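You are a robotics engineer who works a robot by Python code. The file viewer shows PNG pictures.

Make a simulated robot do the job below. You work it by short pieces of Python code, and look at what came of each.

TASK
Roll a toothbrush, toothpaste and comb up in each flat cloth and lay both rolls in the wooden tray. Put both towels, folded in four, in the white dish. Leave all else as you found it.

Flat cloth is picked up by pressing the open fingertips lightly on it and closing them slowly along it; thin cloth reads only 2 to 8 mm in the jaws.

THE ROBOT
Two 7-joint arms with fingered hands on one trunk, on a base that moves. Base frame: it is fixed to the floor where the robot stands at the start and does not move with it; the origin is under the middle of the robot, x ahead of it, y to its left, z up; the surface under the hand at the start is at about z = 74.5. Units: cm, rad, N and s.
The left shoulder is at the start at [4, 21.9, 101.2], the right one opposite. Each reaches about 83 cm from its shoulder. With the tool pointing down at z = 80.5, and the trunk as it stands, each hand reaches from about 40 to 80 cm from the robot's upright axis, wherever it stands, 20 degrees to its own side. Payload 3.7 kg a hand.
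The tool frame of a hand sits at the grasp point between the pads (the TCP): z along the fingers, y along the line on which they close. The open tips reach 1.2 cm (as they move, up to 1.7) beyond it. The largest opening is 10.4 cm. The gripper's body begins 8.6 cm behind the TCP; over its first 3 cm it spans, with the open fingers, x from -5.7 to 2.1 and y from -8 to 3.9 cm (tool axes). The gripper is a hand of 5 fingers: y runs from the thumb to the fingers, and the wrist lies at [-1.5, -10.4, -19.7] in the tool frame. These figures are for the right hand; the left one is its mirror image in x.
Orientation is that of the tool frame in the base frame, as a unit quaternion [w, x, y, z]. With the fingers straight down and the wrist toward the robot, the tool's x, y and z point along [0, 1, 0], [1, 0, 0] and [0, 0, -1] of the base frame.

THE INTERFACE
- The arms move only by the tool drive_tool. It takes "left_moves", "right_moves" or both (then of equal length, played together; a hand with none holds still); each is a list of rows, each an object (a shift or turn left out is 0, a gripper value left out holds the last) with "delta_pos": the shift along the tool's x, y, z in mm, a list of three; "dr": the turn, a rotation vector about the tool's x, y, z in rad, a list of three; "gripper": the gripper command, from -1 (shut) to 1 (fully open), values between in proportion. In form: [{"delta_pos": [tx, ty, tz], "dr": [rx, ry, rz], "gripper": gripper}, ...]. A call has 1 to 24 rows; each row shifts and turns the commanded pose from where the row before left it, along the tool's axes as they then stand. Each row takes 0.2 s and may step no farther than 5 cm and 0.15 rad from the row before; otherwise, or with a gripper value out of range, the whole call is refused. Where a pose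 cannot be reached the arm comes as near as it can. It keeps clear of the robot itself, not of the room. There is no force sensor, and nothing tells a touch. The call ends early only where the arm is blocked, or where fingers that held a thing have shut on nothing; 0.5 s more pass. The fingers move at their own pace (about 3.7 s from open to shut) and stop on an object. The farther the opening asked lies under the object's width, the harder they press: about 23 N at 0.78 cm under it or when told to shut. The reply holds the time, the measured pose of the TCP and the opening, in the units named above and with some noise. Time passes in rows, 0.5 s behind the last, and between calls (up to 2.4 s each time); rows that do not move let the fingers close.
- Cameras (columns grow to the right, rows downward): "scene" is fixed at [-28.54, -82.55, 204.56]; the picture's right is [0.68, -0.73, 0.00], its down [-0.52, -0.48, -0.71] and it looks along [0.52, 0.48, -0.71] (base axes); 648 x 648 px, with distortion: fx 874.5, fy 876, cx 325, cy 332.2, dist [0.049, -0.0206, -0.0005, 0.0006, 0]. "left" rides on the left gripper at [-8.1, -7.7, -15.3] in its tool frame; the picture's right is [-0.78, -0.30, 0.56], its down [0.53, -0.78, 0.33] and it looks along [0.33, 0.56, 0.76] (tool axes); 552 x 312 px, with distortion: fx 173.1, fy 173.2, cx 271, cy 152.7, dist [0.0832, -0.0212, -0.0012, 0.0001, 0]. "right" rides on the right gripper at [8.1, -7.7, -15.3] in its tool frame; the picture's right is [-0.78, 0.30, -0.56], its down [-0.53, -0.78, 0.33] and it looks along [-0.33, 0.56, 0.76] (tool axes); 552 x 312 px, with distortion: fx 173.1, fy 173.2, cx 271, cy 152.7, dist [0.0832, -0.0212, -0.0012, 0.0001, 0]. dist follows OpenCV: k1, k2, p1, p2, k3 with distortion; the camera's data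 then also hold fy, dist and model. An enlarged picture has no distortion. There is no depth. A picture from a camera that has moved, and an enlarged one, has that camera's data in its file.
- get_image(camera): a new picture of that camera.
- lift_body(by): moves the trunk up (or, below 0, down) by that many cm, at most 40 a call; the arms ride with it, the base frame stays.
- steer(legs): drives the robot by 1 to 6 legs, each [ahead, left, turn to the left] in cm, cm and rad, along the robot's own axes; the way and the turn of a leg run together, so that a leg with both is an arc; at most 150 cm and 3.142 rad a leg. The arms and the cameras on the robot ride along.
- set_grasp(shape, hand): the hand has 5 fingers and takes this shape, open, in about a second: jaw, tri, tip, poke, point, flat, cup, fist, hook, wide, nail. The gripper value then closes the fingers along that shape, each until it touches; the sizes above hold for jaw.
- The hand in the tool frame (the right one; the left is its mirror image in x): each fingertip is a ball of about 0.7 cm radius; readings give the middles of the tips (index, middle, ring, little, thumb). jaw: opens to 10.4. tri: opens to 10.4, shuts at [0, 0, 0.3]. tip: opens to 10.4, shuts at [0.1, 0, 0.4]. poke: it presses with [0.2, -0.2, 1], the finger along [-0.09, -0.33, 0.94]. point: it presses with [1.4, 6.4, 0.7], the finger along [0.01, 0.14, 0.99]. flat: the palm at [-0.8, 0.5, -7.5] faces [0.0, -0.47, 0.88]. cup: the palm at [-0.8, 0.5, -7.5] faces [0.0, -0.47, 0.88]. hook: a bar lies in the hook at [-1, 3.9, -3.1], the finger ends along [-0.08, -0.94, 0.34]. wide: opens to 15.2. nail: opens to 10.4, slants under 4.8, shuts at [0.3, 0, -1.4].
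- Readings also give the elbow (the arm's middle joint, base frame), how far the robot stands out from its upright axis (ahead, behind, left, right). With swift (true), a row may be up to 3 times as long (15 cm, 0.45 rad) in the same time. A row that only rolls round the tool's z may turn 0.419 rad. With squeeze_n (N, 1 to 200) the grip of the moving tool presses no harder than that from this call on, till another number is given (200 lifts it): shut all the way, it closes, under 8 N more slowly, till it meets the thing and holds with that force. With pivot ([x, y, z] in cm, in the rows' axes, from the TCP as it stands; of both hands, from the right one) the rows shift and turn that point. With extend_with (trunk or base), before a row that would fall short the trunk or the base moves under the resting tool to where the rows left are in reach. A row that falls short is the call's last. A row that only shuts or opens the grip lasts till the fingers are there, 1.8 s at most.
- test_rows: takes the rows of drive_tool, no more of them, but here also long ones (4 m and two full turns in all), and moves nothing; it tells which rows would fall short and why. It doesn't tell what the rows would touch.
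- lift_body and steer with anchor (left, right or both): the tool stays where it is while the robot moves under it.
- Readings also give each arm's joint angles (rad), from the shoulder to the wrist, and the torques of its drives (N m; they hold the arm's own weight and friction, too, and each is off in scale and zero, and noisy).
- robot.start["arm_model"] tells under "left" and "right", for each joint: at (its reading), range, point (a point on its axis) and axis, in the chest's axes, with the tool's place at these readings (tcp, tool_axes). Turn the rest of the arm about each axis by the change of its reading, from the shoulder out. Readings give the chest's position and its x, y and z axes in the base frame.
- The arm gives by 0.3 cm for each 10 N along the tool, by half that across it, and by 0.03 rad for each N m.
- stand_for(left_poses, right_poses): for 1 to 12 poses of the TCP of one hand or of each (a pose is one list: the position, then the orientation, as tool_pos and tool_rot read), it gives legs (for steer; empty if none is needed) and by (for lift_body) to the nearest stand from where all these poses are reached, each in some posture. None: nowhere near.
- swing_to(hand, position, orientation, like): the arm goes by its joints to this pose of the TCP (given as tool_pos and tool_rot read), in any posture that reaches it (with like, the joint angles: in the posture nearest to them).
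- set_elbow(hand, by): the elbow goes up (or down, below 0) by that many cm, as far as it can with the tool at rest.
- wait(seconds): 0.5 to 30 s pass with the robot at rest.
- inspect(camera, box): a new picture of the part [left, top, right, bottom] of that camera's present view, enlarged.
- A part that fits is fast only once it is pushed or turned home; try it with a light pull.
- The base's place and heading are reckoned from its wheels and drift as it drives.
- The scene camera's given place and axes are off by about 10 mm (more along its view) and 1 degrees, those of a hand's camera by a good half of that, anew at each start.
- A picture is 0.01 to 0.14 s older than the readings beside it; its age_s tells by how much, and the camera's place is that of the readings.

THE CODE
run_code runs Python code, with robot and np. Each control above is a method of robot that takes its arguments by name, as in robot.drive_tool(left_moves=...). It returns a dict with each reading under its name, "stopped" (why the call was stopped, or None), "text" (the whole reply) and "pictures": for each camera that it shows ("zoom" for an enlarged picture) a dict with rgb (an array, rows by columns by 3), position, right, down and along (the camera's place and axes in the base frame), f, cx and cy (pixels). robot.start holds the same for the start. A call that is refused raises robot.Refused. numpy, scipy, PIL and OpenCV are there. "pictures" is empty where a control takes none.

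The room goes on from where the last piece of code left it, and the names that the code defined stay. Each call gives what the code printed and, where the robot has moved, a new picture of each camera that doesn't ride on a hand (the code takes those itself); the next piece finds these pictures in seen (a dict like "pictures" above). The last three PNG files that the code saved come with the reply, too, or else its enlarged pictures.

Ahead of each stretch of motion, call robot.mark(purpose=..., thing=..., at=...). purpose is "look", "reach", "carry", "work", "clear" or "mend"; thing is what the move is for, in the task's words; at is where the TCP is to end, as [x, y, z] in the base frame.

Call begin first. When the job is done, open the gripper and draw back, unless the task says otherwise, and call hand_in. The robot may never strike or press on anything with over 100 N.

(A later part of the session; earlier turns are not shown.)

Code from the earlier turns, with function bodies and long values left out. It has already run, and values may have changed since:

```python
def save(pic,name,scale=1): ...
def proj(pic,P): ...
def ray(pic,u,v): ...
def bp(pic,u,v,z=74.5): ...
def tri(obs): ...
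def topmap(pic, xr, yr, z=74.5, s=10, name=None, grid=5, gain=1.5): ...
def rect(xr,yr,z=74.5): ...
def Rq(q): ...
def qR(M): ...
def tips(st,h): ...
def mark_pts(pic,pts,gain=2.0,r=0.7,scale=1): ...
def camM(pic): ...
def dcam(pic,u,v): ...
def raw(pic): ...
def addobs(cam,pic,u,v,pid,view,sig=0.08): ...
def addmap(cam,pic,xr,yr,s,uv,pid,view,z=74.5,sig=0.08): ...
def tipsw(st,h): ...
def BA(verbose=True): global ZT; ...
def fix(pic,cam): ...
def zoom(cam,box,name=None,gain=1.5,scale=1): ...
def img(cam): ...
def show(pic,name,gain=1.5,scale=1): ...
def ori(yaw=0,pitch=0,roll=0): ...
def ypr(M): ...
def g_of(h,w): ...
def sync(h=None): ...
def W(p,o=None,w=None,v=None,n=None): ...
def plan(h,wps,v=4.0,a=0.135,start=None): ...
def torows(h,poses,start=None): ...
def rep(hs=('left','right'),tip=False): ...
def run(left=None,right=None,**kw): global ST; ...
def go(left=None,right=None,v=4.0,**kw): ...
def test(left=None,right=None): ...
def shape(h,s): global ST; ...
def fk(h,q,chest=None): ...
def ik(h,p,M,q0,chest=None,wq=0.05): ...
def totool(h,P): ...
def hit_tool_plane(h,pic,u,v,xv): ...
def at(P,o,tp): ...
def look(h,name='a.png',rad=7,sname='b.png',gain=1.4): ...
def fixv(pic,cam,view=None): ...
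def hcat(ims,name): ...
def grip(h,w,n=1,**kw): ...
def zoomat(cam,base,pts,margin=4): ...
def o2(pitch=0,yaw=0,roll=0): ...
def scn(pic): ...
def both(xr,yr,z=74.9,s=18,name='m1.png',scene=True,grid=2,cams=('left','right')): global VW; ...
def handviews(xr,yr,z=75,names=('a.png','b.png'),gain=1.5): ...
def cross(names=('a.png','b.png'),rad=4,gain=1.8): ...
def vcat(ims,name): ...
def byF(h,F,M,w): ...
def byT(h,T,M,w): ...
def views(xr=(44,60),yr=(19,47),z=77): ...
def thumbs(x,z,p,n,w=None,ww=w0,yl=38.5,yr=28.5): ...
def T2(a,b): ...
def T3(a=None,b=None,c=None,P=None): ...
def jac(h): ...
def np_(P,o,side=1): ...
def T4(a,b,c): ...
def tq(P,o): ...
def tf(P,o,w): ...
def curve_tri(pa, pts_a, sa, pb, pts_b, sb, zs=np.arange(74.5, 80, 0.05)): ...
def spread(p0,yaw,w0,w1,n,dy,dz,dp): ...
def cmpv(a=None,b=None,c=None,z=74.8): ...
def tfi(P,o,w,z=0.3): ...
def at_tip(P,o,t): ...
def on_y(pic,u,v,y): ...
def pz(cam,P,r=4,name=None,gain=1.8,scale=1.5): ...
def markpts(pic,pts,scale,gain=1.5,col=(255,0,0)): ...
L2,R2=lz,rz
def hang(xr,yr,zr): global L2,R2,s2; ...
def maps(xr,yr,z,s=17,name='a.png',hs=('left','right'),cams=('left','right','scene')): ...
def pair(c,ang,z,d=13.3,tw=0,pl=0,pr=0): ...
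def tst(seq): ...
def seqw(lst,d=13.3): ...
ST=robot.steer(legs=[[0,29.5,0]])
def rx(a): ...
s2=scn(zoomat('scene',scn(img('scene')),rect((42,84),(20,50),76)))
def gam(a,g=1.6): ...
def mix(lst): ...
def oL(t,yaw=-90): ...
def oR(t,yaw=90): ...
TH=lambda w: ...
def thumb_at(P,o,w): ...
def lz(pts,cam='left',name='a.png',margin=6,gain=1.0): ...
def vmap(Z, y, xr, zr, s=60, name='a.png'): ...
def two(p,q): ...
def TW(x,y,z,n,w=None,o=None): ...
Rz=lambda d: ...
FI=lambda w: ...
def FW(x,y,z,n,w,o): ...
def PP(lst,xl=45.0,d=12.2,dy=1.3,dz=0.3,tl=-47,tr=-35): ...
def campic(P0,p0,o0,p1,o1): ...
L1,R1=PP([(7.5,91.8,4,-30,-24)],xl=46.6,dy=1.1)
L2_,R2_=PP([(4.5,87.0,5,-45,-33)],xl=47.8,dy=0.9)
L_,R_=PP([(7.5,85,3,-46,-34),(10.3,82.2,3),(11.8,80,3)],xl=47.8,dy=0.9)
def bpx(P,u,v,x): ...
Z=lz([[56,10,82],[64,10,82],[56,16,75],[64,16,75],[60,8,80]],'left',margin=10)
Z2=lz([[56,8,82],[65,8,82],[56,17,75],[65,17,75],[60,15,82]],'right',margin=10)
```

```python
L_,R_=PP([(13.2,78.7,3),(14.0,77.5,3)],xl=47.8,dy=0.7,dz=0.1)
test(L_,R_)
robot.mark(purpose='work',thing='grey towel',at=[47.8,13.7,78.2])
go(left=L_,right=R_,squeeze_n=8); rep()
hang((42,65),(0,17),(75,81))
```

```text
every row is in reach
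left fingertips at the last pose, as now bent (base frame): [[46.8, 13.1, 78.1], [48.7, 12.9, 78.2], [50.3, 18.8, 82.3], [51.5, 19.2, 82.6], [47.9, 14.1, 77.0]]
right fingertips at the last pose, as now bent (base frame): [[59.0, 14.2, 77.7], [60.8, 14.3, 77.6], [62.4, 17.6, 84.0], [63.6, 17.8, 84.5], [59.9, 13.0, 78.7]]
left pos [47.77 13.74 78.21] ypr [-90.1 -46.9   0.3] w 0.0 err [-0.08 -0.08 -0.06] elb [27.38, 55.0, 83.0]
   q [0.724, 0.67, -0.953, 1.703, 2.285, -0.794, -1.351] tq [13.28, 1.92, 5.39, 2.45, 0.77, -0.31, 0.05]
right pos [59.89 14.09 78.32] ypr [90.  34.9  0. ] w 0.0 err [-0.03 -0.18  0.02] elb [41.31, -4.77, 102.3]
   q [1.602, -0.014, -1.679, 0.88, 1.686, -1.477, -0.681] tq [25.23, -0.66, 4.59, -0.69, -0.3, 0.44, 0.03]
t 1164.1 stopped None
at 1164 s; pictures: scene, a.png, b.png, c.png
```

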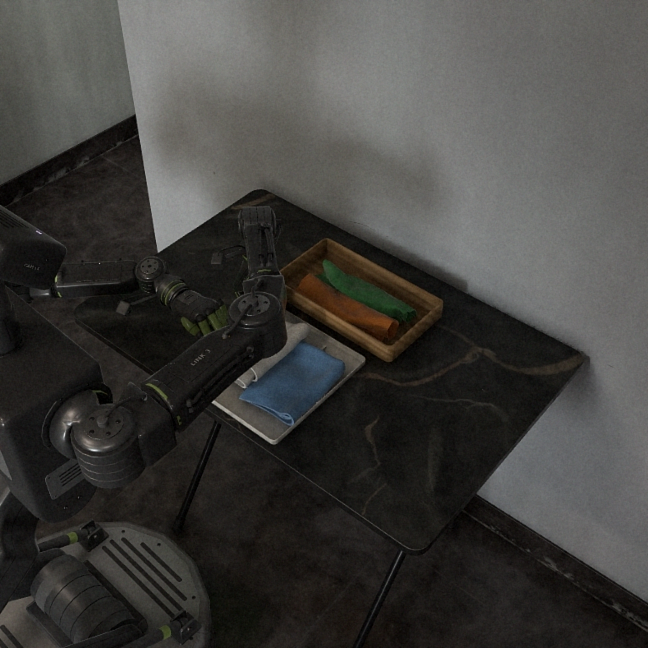

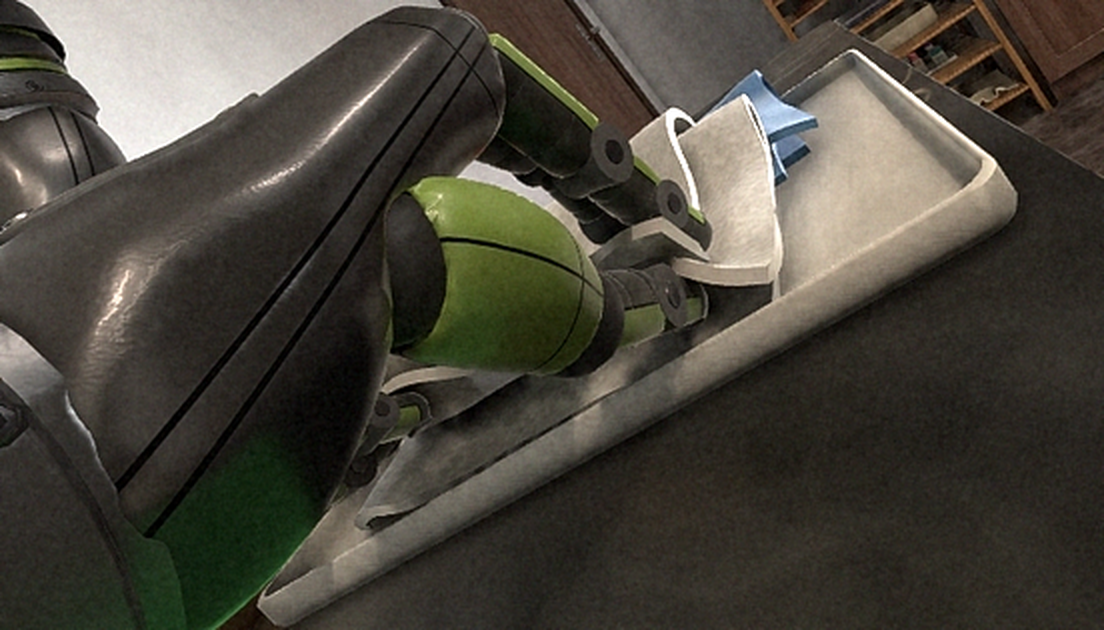

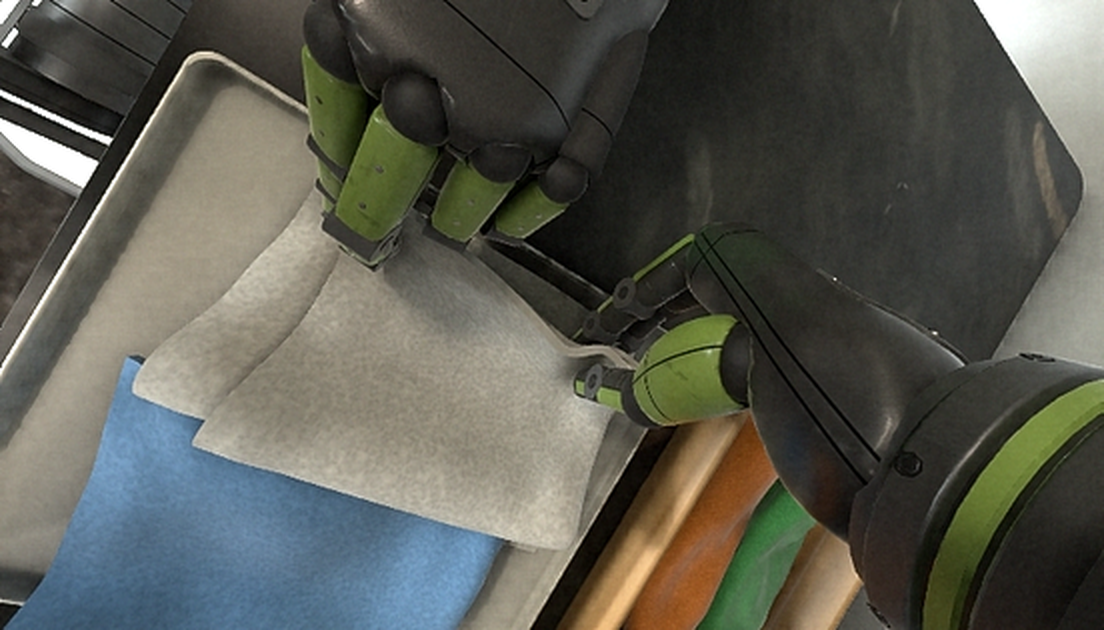

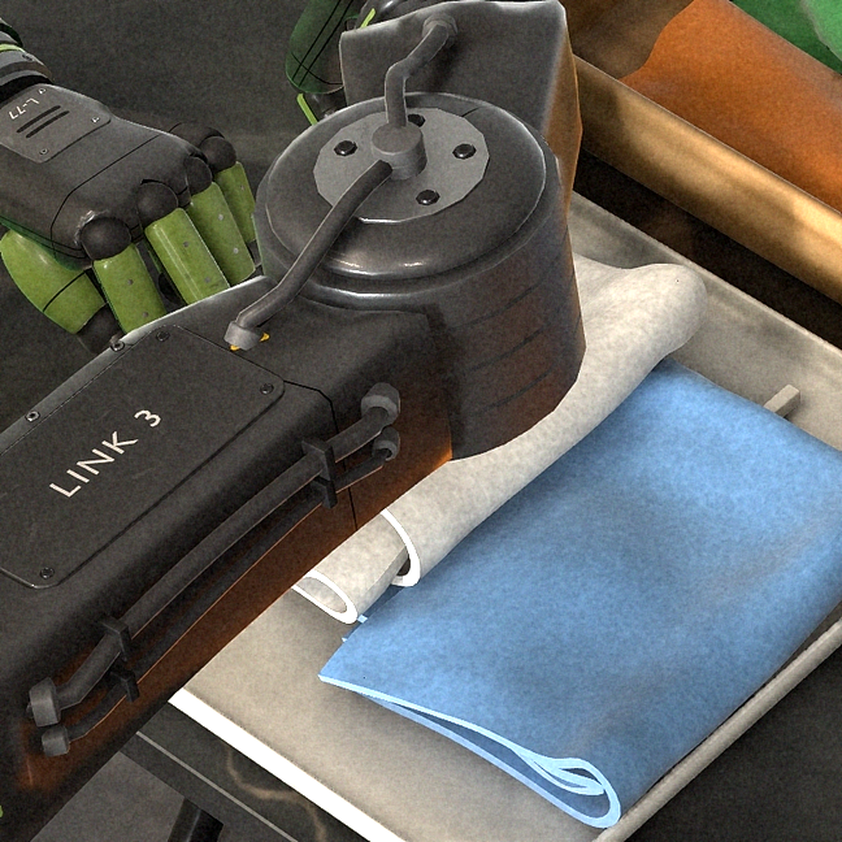

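```python
oa=oL(-47); ob=oR(-35)
L_=[TW(47.8,14.0,77.5,4,w=2.6,o=oa),TW(47.8,15.6,77.7,3,w=3.2,o=oa),TW(47.8,18.5,78.2,3,w=3.5,o=oa),TW(47.3,21.5,82,3,w=3.5,o=oa)]
R_=[FW(60,14.7,77.6,4,2.6,ob),FW(60,16.2,77.7,3,3.2,ob),FW(60,19.0,78.3,3,3.5,ob),FW(60,20.5,83,3,3.5,ob)]
test(L_,R_)
robot.mark(purpose='clear',thing='grey towel',at=[47.3,20,84])
go(left=L_,right=R_,squeeze_n=8); rep()
hang((42,65),(0,17),(75,81))
```

```text
every row is in reach
left fingertips at the last pose, as now bent (base frame): [[46.3, 19.4, 83.9], [48.2, 19.2, 84.0], [49.8, 25.1, 88.1], [51.0, 25.5, 88.4], [47.4, 20.4, 82.8]]
right fingertips at the last pose, as now bent (base frame): [[59.0, 18.6, 84.1], [60.8, 18.7, 84.0], [62.4, 21.9, 90.4], [63.6, 22.1, 90.9], [59.9, 17.4, 85.1]]
left pos [47.3  20.05 83.94] ypr [-90.1 -46.8   0.3] w 3.58 err [-0.05 -0.08 -0.11] elb [25.61, 59.31, 86.29]
   q [0.764, 0.846, -0.85, 1.803, 2.386, -0.885, -1.276] tq [12.6, 3.6, 6.17, 1.42, 0.93, 0.21, -0.07]
right pos [59.91 18.54 84.81] ypr [90.  34.9 -0.1] w 3.33 err [-0.01 -0.1   0.11] elb [40.1, 0.7, 105.01]
   q [1.691, -0.19, -1.593, 0.639, 1.702, -1.607, -0.735] tq [24.02, 0.01, 3.41, -0.36, 0.06, 0.04, 0.13]
t 1167.2 stopped None
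at 1167 s; pictures: scene, a.png, b.png, c.png
```

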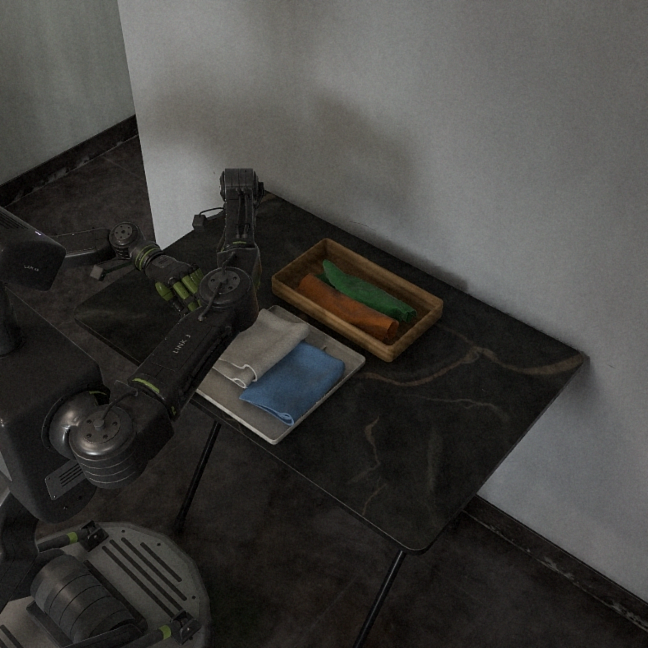

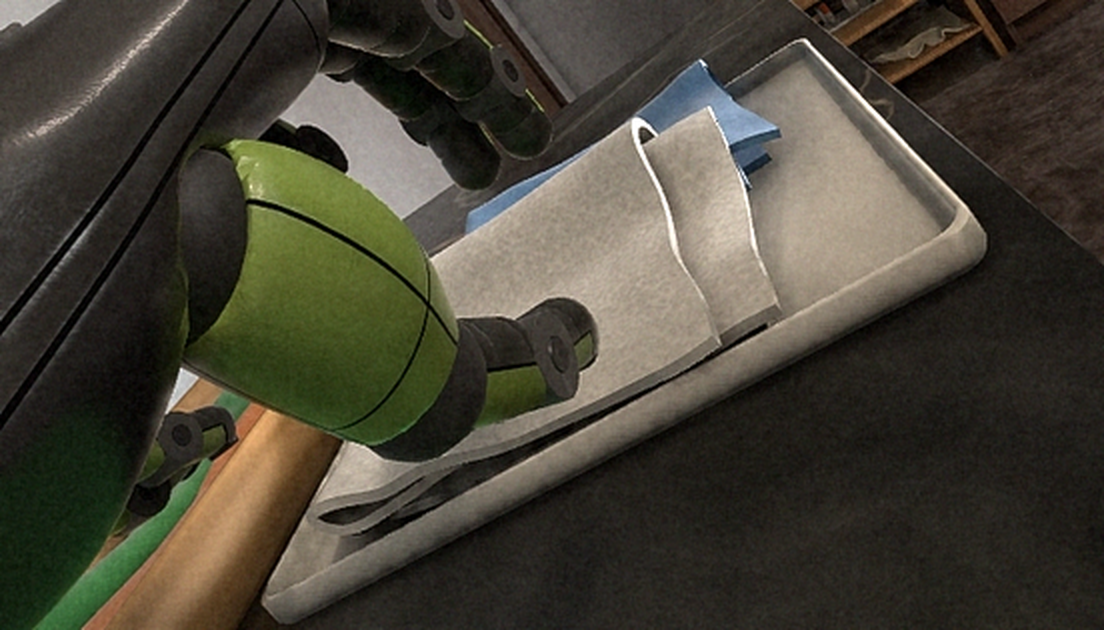

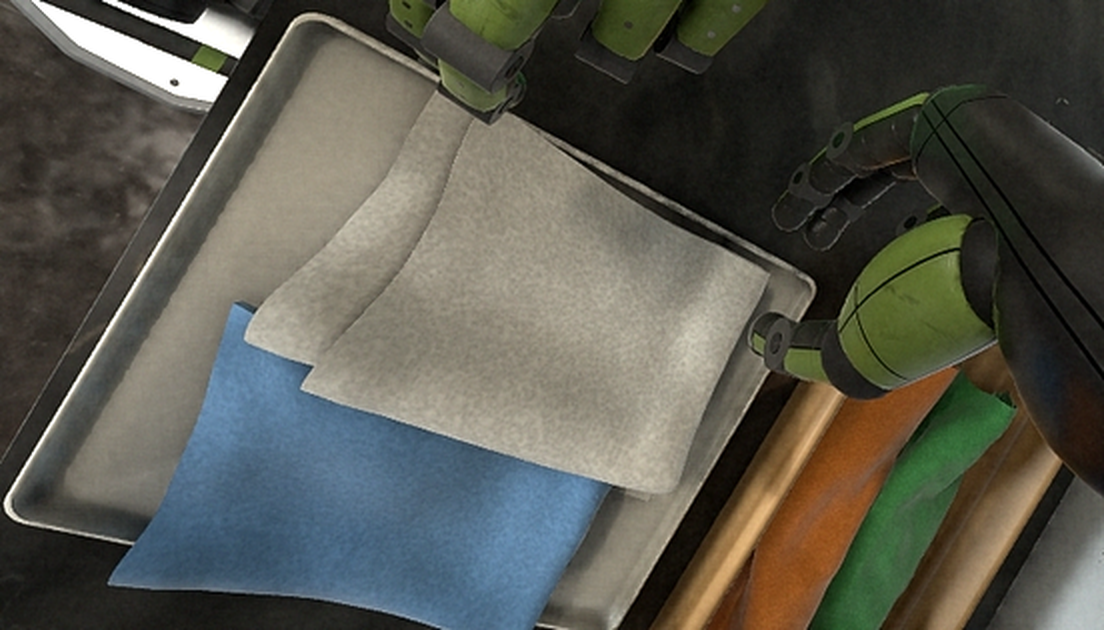

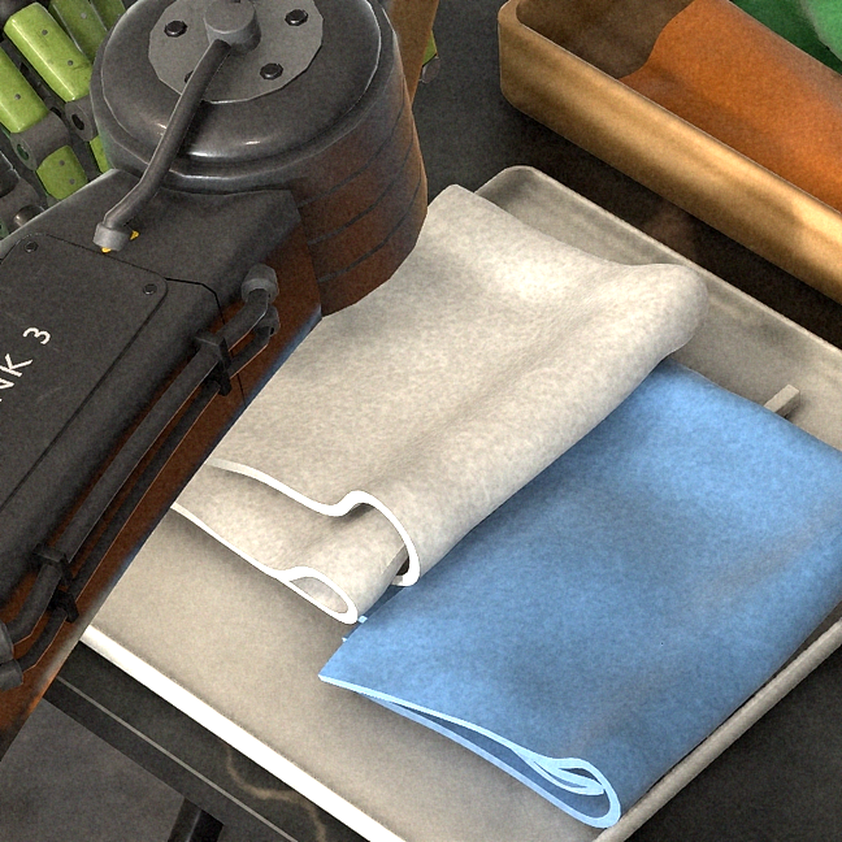

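```python
print('outer top',T3(a=(640,119),c=(362,494)))
print('outer nose',T3(b=(302,387),c=(413,578)))
print('inner top',T3(a=(710,108),c=(310,570)),'inner nose',T3(b=(245,338),c=(352,615)))
print('far nose',T3(b=(665,490),c=(700,290)))
print('far +y corner',T3(b=(768,275),c=(455,185)), T3(a=(308,516),c=(455,185)), T3(a=(308,516),b=(768,275)))
print('near corners',bp(L2,780/2,315/2,76.3),bp(L2,720/2,342/2,76.6))
print('blue corner',T3(b=(108,583),c=(612,820)),T3(a=(702,62),c=(585,768)))
maps((38,68),(-14,19),77.0,s=16,name='a.png',hs=(),cams=('right','scene'))
```

```text
outer top (array([47.13,  5.25, 80.9 ]), array([0.08, 0.08]))
outer nose (array([47.26,  3.  , 78.11]), array([0.06, 0.06]))
inner top (array([44.43,  4.98, 79.55]), array([0.23, 0.23])) inner nose (array([44.65,  3.66, 77.7 ]), array([0.15, 0.15]))
far nose (array([63.85,  5.03, 78.87]), array([0.03, 0.03]))
far +y corner (array([62.79, 17.  , 77.04]), array([0.14, 0.14])) (array([62.48, 16.44, 78.02]), array([0.21, 0.21])) (array([61.91, 17.2 , 78.52]), array([0.07, 0.07]))
near corners [44.756 15.514 76.3  ] [46.601 15.864 76.6  ]
blue corner (array([45.18, -8.8 , 76.71]), array([0.18, 0.18])) (array([45.3 , -7.49, 78.51]), array([0.32, 0.32]))
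at 1167 s; pictures: a.png
```

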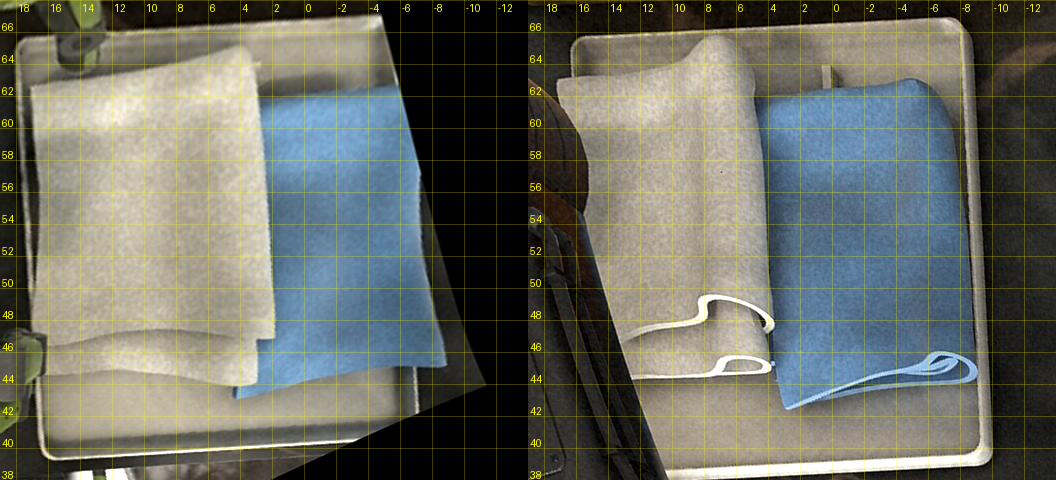

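```python
oa=oL(-22); ob=oR(-22)
L_=[TW(48.5,13,85.5,4,w=2.0,o=oL(-35)),TW(49.3,7.4,83.5,3,w=1.3,o=oa),TW(49.3,7.0,79.5,3,w=1.3,o=oa),TW(49.3,6.8,77.6,3,w=1.3,o=oa),TW(49.3,6.8,77.6,2,w=1.3,o=oa)]
R_=[FW(60.6,14,86,4,2.0,oR(-28)),FW(61.2,9.0,84,3,1.3,ob),FW(61.2,8.6,80.2,3,1.3,ob),FW(61.2,8.4,78.4,3,1.3,ob),FW(61.2,8.4,78.4,2,1.3,ob)]
test(L_,R_)
```

```text
every row is in reach
left fingertips at the last pose, as now bent (base frame): [[48.4, 3.2, 78.8], [50.1, 3.1, 78.9], [51.8, 8.2, 83.2], [53.0, 8.6, 83.8], [49.3, 7.9, 77.1]]
right fingertips at the last pose, as now bent (base frame): [[60.3, 9.2, 78.0], [62.0, 9.3, 78.0], [63.6, 8.5, 84.7], [64.8, 8.6, 85.4], [61.1, 4.6, 80.0]]
at 1167 s; pictures: scene
```

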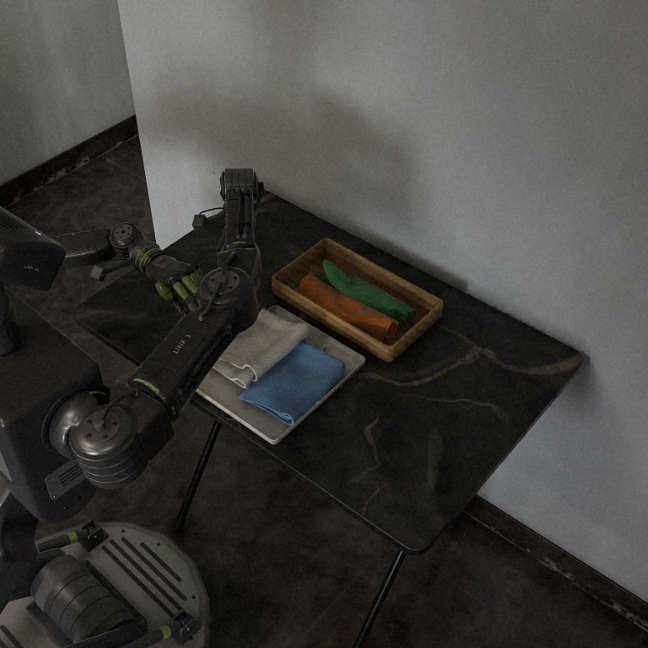

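```python
robot.mark(purpose='work',thing='grey towel',at=[49.3,5.7,78.3])
go(left=L_,right=R_,squeeze_n=8); rep()
hang((42,65),(0,17),(75,81))
```

```text
left pos [49.3   5.54 78.46] ypr [-90.2 -21.9   0.3] w 1.1 err [-0.05 -0.21  0.05] elb [37.11, 48.61, 91.7]
   q [1.218, 0.45, -1.368, 1.656, 1.801, -0.726, -0.651] tq [14.45, 0.07, 5.39, 0.63, 0.14, 0.2, -0.08]
right pos [61.16  7.11 79.22] ypr [89.7 22.  -0.2] w 1.27 err [ 0.04 -0.12 -0.01] elb [40.5, -14.79, 100.69]
   q [1.545, 0.304, -1.513, 1.098, 1.707, -1.412, -0.78] tq [24.4, -1.0, 5.62, 0.55, 0.21, 0.4, 0.16]
t 1171.4 stopped None
at 1171 s; pictures: scene, a.png, b.png, c.png
```

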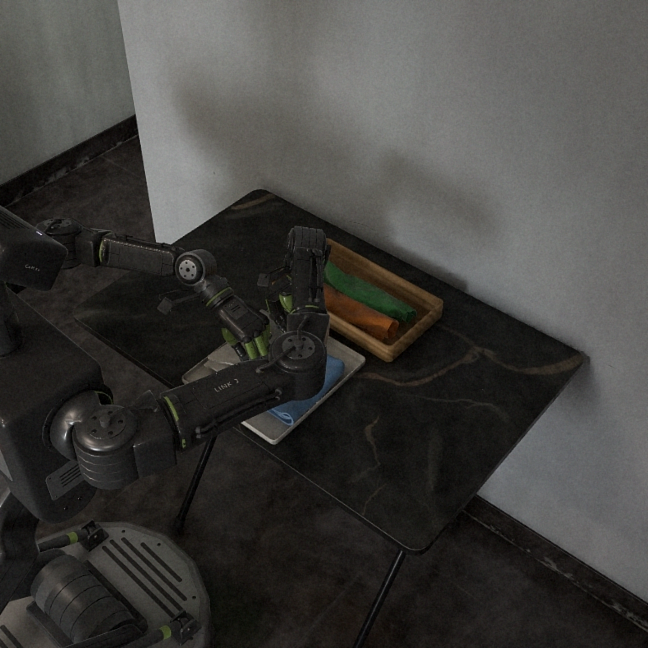

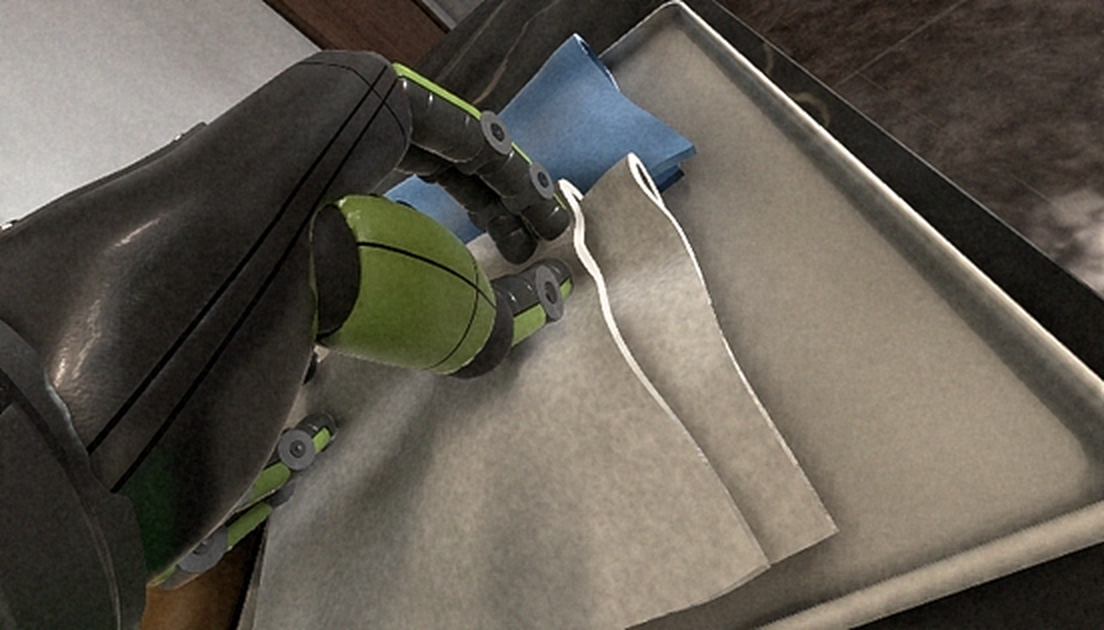

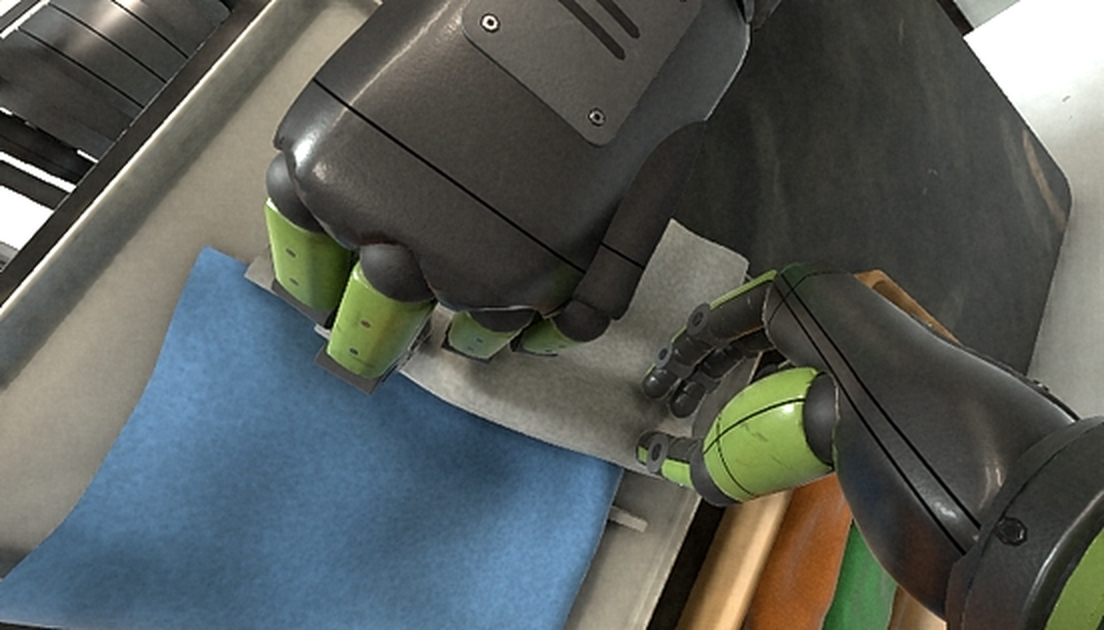

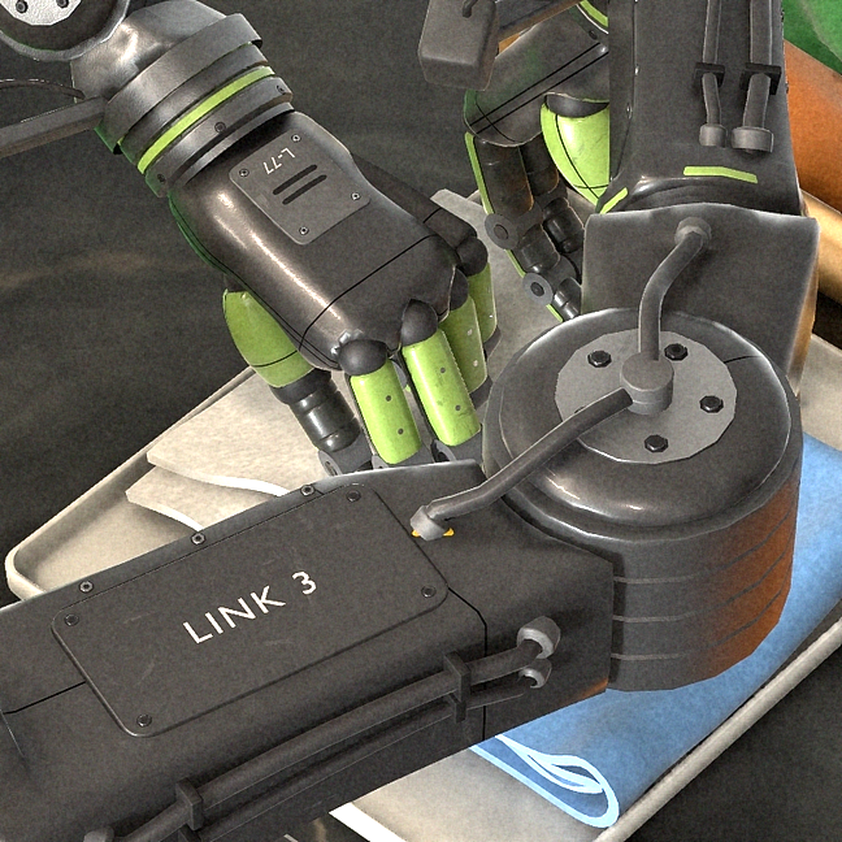

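```python
L_=[TW(49.3,6.9,80.0,3,w=1.3,o=oa),TW(49.0,9.5,84.5,3,w=2,o=oL(-26)),TW(47.5,17,88,3,w=4,o=oL(-30))]
R_=[FW(61.2,8.5,81.0,3,1.3,ob),FW(60.8,10.5,85.5,3,2,oR(-24)),FW(59.5,16.5,89,3,4,oR(-26))]
test(L_,R_)
robot.mark(purpose='clear',thing='grey towel',at=[47.5,15,89])
go(left=L_,right=R_,squeeze_n=8); rep()
hang((42,66),(0,17),(75,81))
```

```text
every row is in reach
left fingertips at the last pose, as now bent (base frame): [[46.7, 13.5, 89.9], [48.3, 13.6, 89.9], [50.0, 18.4, 94.6], [51.1, 18.6, 95.0], [47.4, 15.3, 89.1]]
right fingertips at the last pose, as now bent (base frame): [[58.5, 15.1, 89.6], [60.3, 15.0, 89.6], [61.9, 15.8, 95.8], [63.0, 16.0, 96.5], [59.4, 12.5, 90.9]]
left pos [47.54 14.68 89.51] ypr [-89.9 -29.5  -0. ] w 3.87 err [-0.01 -0.21 -0.13] elb [32.71, 57.0, 94.59]
   q [1.25, 0.756, -1.147, 1.873, 2.072, -0.841, -0.714] tq [15.24, 1.01, 7.03, 0.03, 0.59, 0.71, 0.0]
right pos [59.49 14.07 90.53] ypr [89.9 26.   0.1] w 3.82 err [ 0.07 -0.1   0.03] elb [40.89, -7.5, 106.89]
   q [1.737, 0.072, -1.447, 0.929, 1.745, -1.627, -0.674] tq [24.48, 0.48, 5.01, 0.51, 0.21, 0.38, 0.21]
t 1173.9 stopped None
at 1174 s; pictures: scene, a.png, b.png, c.png
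```

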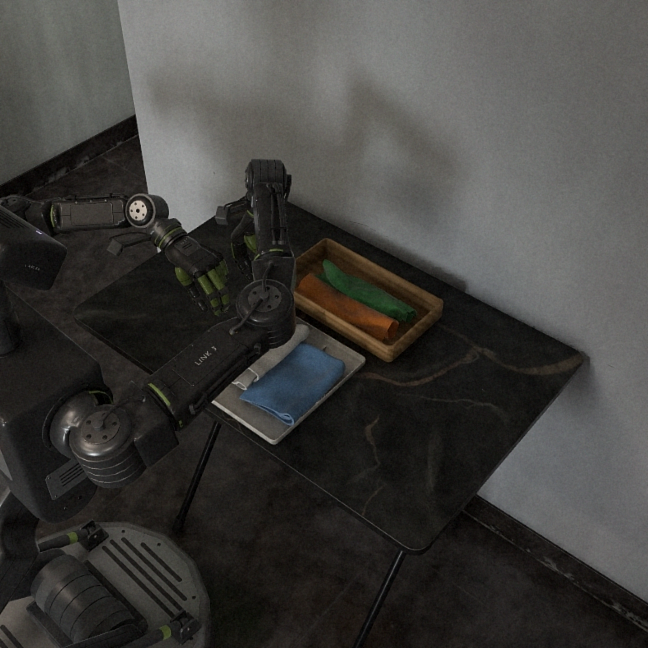

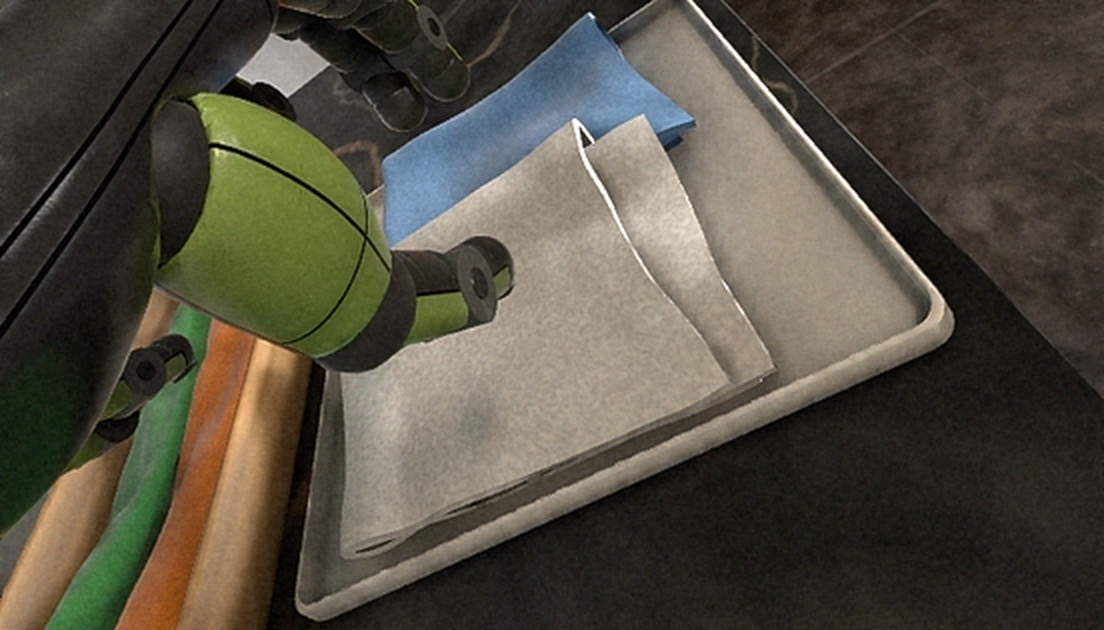

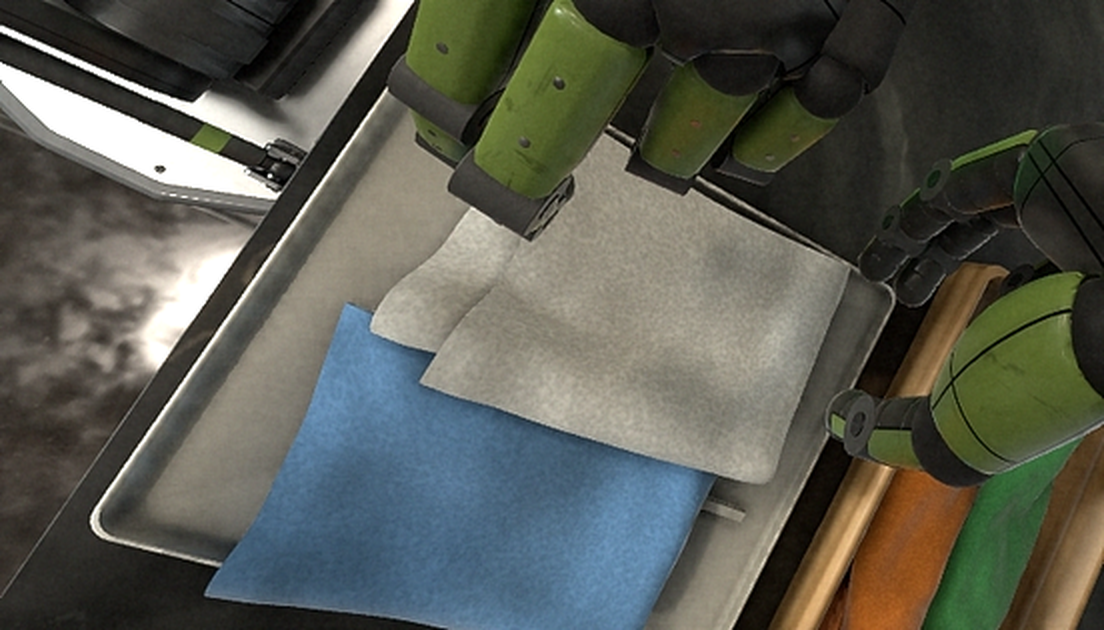

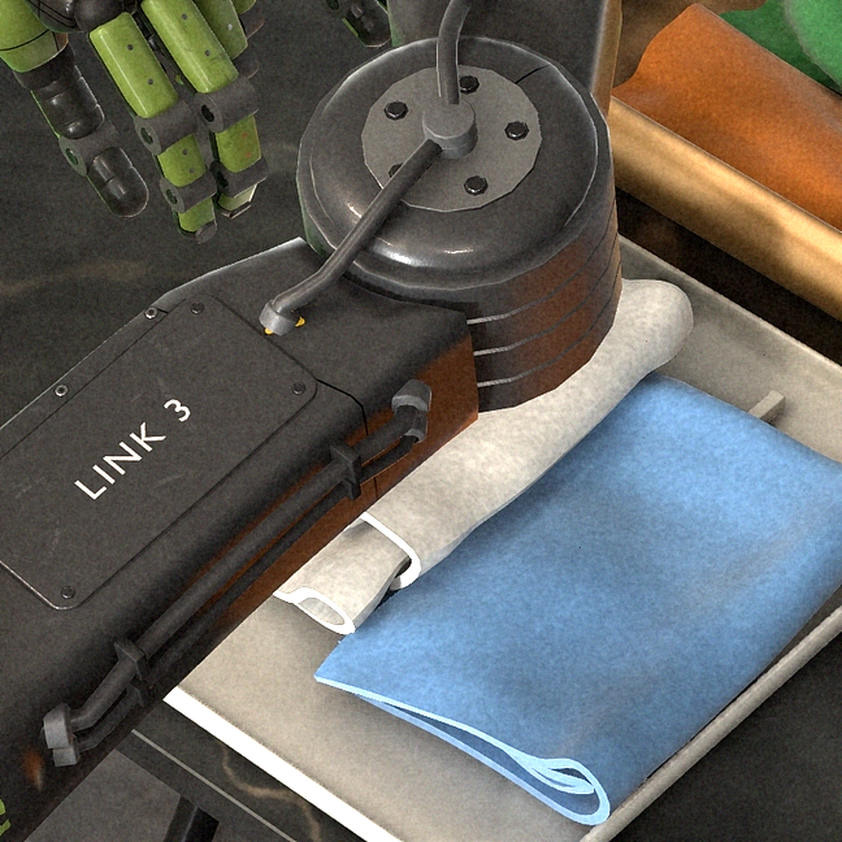

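```python
print('outer top',T3(a=(576,120),c=(395,540)),T3(a=(576,120),c=(385,528)),T3(a=(576,120),c=(405,552)))
print('outer nose',T3(b=(420,383),c=(412,578)))
print('inner top',T3(a=(643,115),c=(335,603)),'inner nose',T3(b=(371,328),c=(350,628)))
print('far nose',T3(b=(768,478),c=(688,305)))
print('far +y corner',T3(a=(343,553),b=(850,267)))
print('near corners',bp(L2,775/2,370/2,76.2),bp(L2,728/2,380/2,76.5))
Z=lz([[43,2,75],[49,2,82],[43,9,75],[49,9,82]],'left',margin=6); show(Z,'a.png',1.5,2)
Z=lz([[58,2,75],[66,2,82],[58,10,75],[66,10,82]],'right',margin=6); show(Z,'b.png',1.5,2)
```

```text
outer top (array([47.13,  3.19, 80.32]), array([0.15, 0.15])) (array([47.04,  3.62, 80.65]), array([0.11, 0.11])) (array([47.22,  2.76, 79.99]), array([0.19, 0.19]))
outer nose (array([47.45,  2.78, 78.24]), array([0.1, 0.1]))
inner top (array([44.46,  3.54, 78.88]), array([0.14, 0.14])) inner nose (array([44.7 ,  3.52, 77.2 ]), array([0.14, 0.14]))
far nose (array([64.11,  5.29, 78.08]), array([0.08, 0.08]))
far +y corner (array([61.42, 17.1 , 78.84]), array([0.18, 0.18]))
near corners [44.308 15.057 76.2  ] [45.817 14.965 76.5  ]
at 1174 s; pictures: a.png, b.png
```

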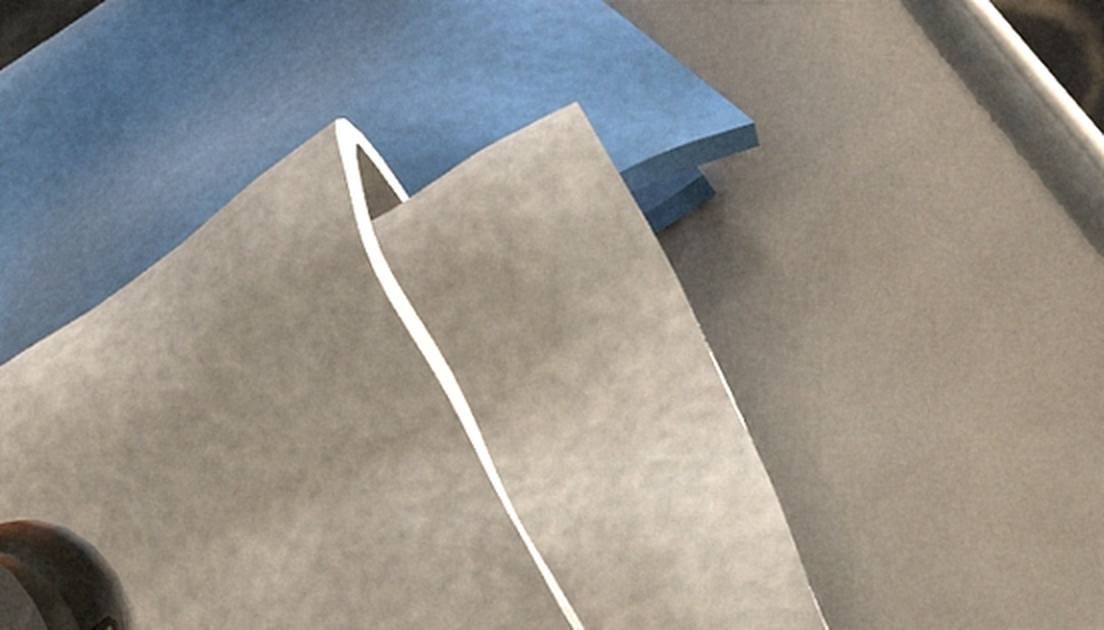

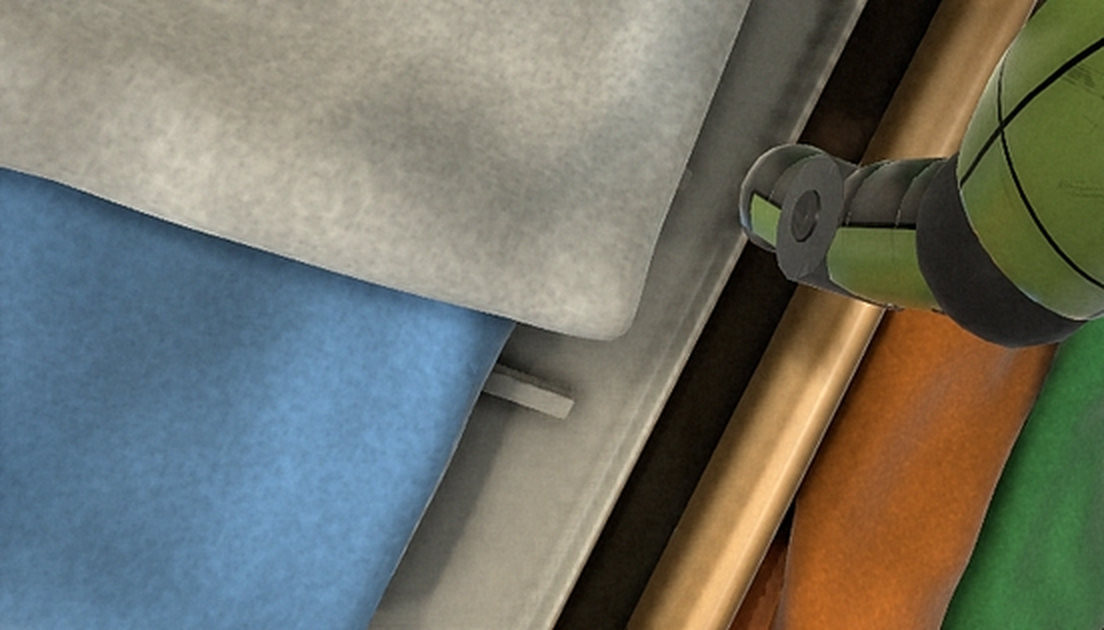

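```python
def bpy(P,u,v,y):
    a=bp(P,u,v,75.0); c=np.array(P['position']); t=(y-c[1])/(a[1]-c[1]); return (c+t*(a-c)).round(2)
for uv in [(420,383),(500,408),(560,429),(620,447),(700,470),(768,482)]: print('nose',bp(R2,uv[0]/2,uv[1]/2,78.3).round(1))
for uv in [(576,120),(540,143),(500,175),(450,205),(400,243)]: print('sil',[bpy(L2,uv[0]/2,uv[1]/2,y).tolist() for y in (3,3.6,4.2)])
print(L2['position'],R2['position'])
for uv in [(420,575),(470,520),(520,485),(570,437),(620,395),(660,362)]: print('scn under',bp(s2,uv[0]/1.3,uv[1]/1.3,77.5).round(1))
```

```text
nose [47.5  2.7 78.3]
nose [50.8  3.1 78.3]
nose [53.5  3.4 78.3]
nose [56.3  3.7 78.3]
nose [60.4  4.3 78.3]
nose [64.1  5.2 78.3]
sil [[47.32, 3.0, 80.27], [47.14, 3.6, 80.69], [46.96, 4.2, 81.12]]
sil [[49.46, 3.0, 80.2], [49.23, 3.6, 80.63], [49.0, 4.2, 81.06]]
sil [[52.23, 3.0, 79.78], [51.93, 3.6, 80.22], [51.64, 4.2, 80.66]]
sil [[55.5, 3.0, 79.77], [55.13, 3.6, 80.21], [54.76, 4.2, 80.65]]
sil [[59.41, 3.0, 79.3], [58.95, 3.6, 79.75], [58.49, 4.2, 80.2]]
[39.605 28.696 98.615] [ 50.807  13.328 108.103]
scn under [48.1  3.2 77.5]
scn under [51.2  3.8 77.5]
scn under [53.7  3.7 77.5]
scn under [56.6  4.1 77.5]
scn under [59.5  4.3 77.5]
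scn under [61.7  4.4 77.5]
at 1174 s; pictures: none, as the robot has not moved
```

```python
L_=[W((45,24,94),oL(-20,-75),7,None,5),W((41,33,96),o2(0,-40),10.4,None,9)]
R_=[W((55,2,95),oR(-14,70),7,None,5),W((43,-28,96),o2(0,25),10.4,None,9)]
test(L_,R_)
```

```text
every row is in reach
left fingertips at the last pose, as now bent (base frame): [[42.4, 30.3, 95.6], [43.5, 31.6, 95.6], [42.0, 35.0, 101.6], [42.7, 36.1, 102.2], [38.8, 34.6, 95.7]]
right fingertips at the last pose, as now bent (base frame): [[45.1, -26.2, 95.6], [45.8, -27.8, 95.6], [43.4, -30.7, 101.5], [43.8, -31.8, 102.2], [40.5, -29.3, 95.7]]
at 1174 s; pictures: scene
```

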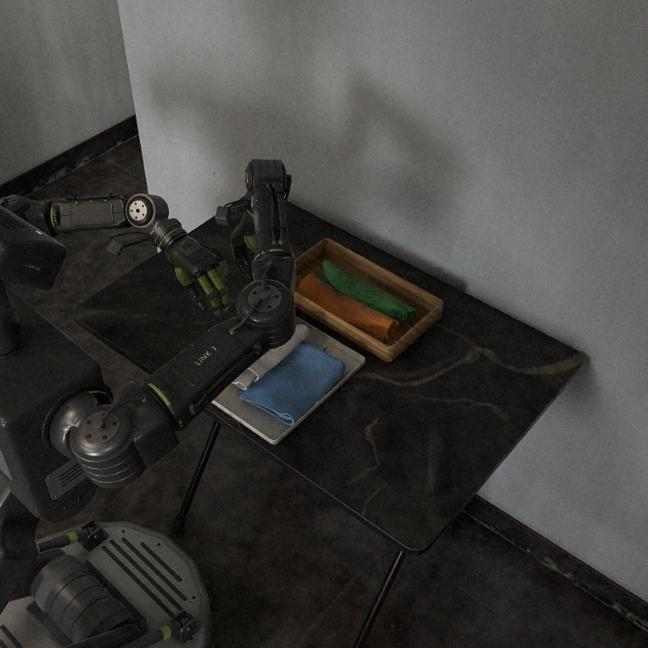

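```python
robot.mark(purpose='clear',thing='grey towel',at=[43,-28,96])
go(left=L_,right=R_); rep()
Z=lz([[38,-12,75],[38,19,75],[68,-12,75],[68,19,82]],'scene',margin=6); show(Z,'a.png',1.8,1.4)
Z=lz([[68,-16,75],[68,24,75],[92,-16,82],[92,24,82]],'scene',margin=6); show(Z,'b.png',2.2,1.4)
show(img('left'),'c.png',1.5,2)
```

```text
left pos [40.92 32.72 95.99] ypr [-39.9   0.2   0.1] w 9.72 err [-0.08 -0.28 -0.01] elb [22.42, 65.2, 104.7]
   q [1.775, 1.189, -1.194, 2.295, 1.724, -1.358, 0.48] tq [9.33, -1.72, 5.29, -2.99, -0.39, 0.67, -0.04]
right pos [ 43.06 -28.22  96.  ] ypr [25.  -0.2  0.4] w 10.18 err [ 0.06 -0.22  0.  ] elb [8.9, -39.19, 101.71]
   q [1.758, 1.653, -1.244, 1.888, 1.831, -1.419, -0.14] tq [6.36, -4.7, 6.03, -0.55, 0.08, 1.0, 0.2]
t 1177.8 stopped None
at 1182 s; pictures: scene, a.png, b.png, c.png
```

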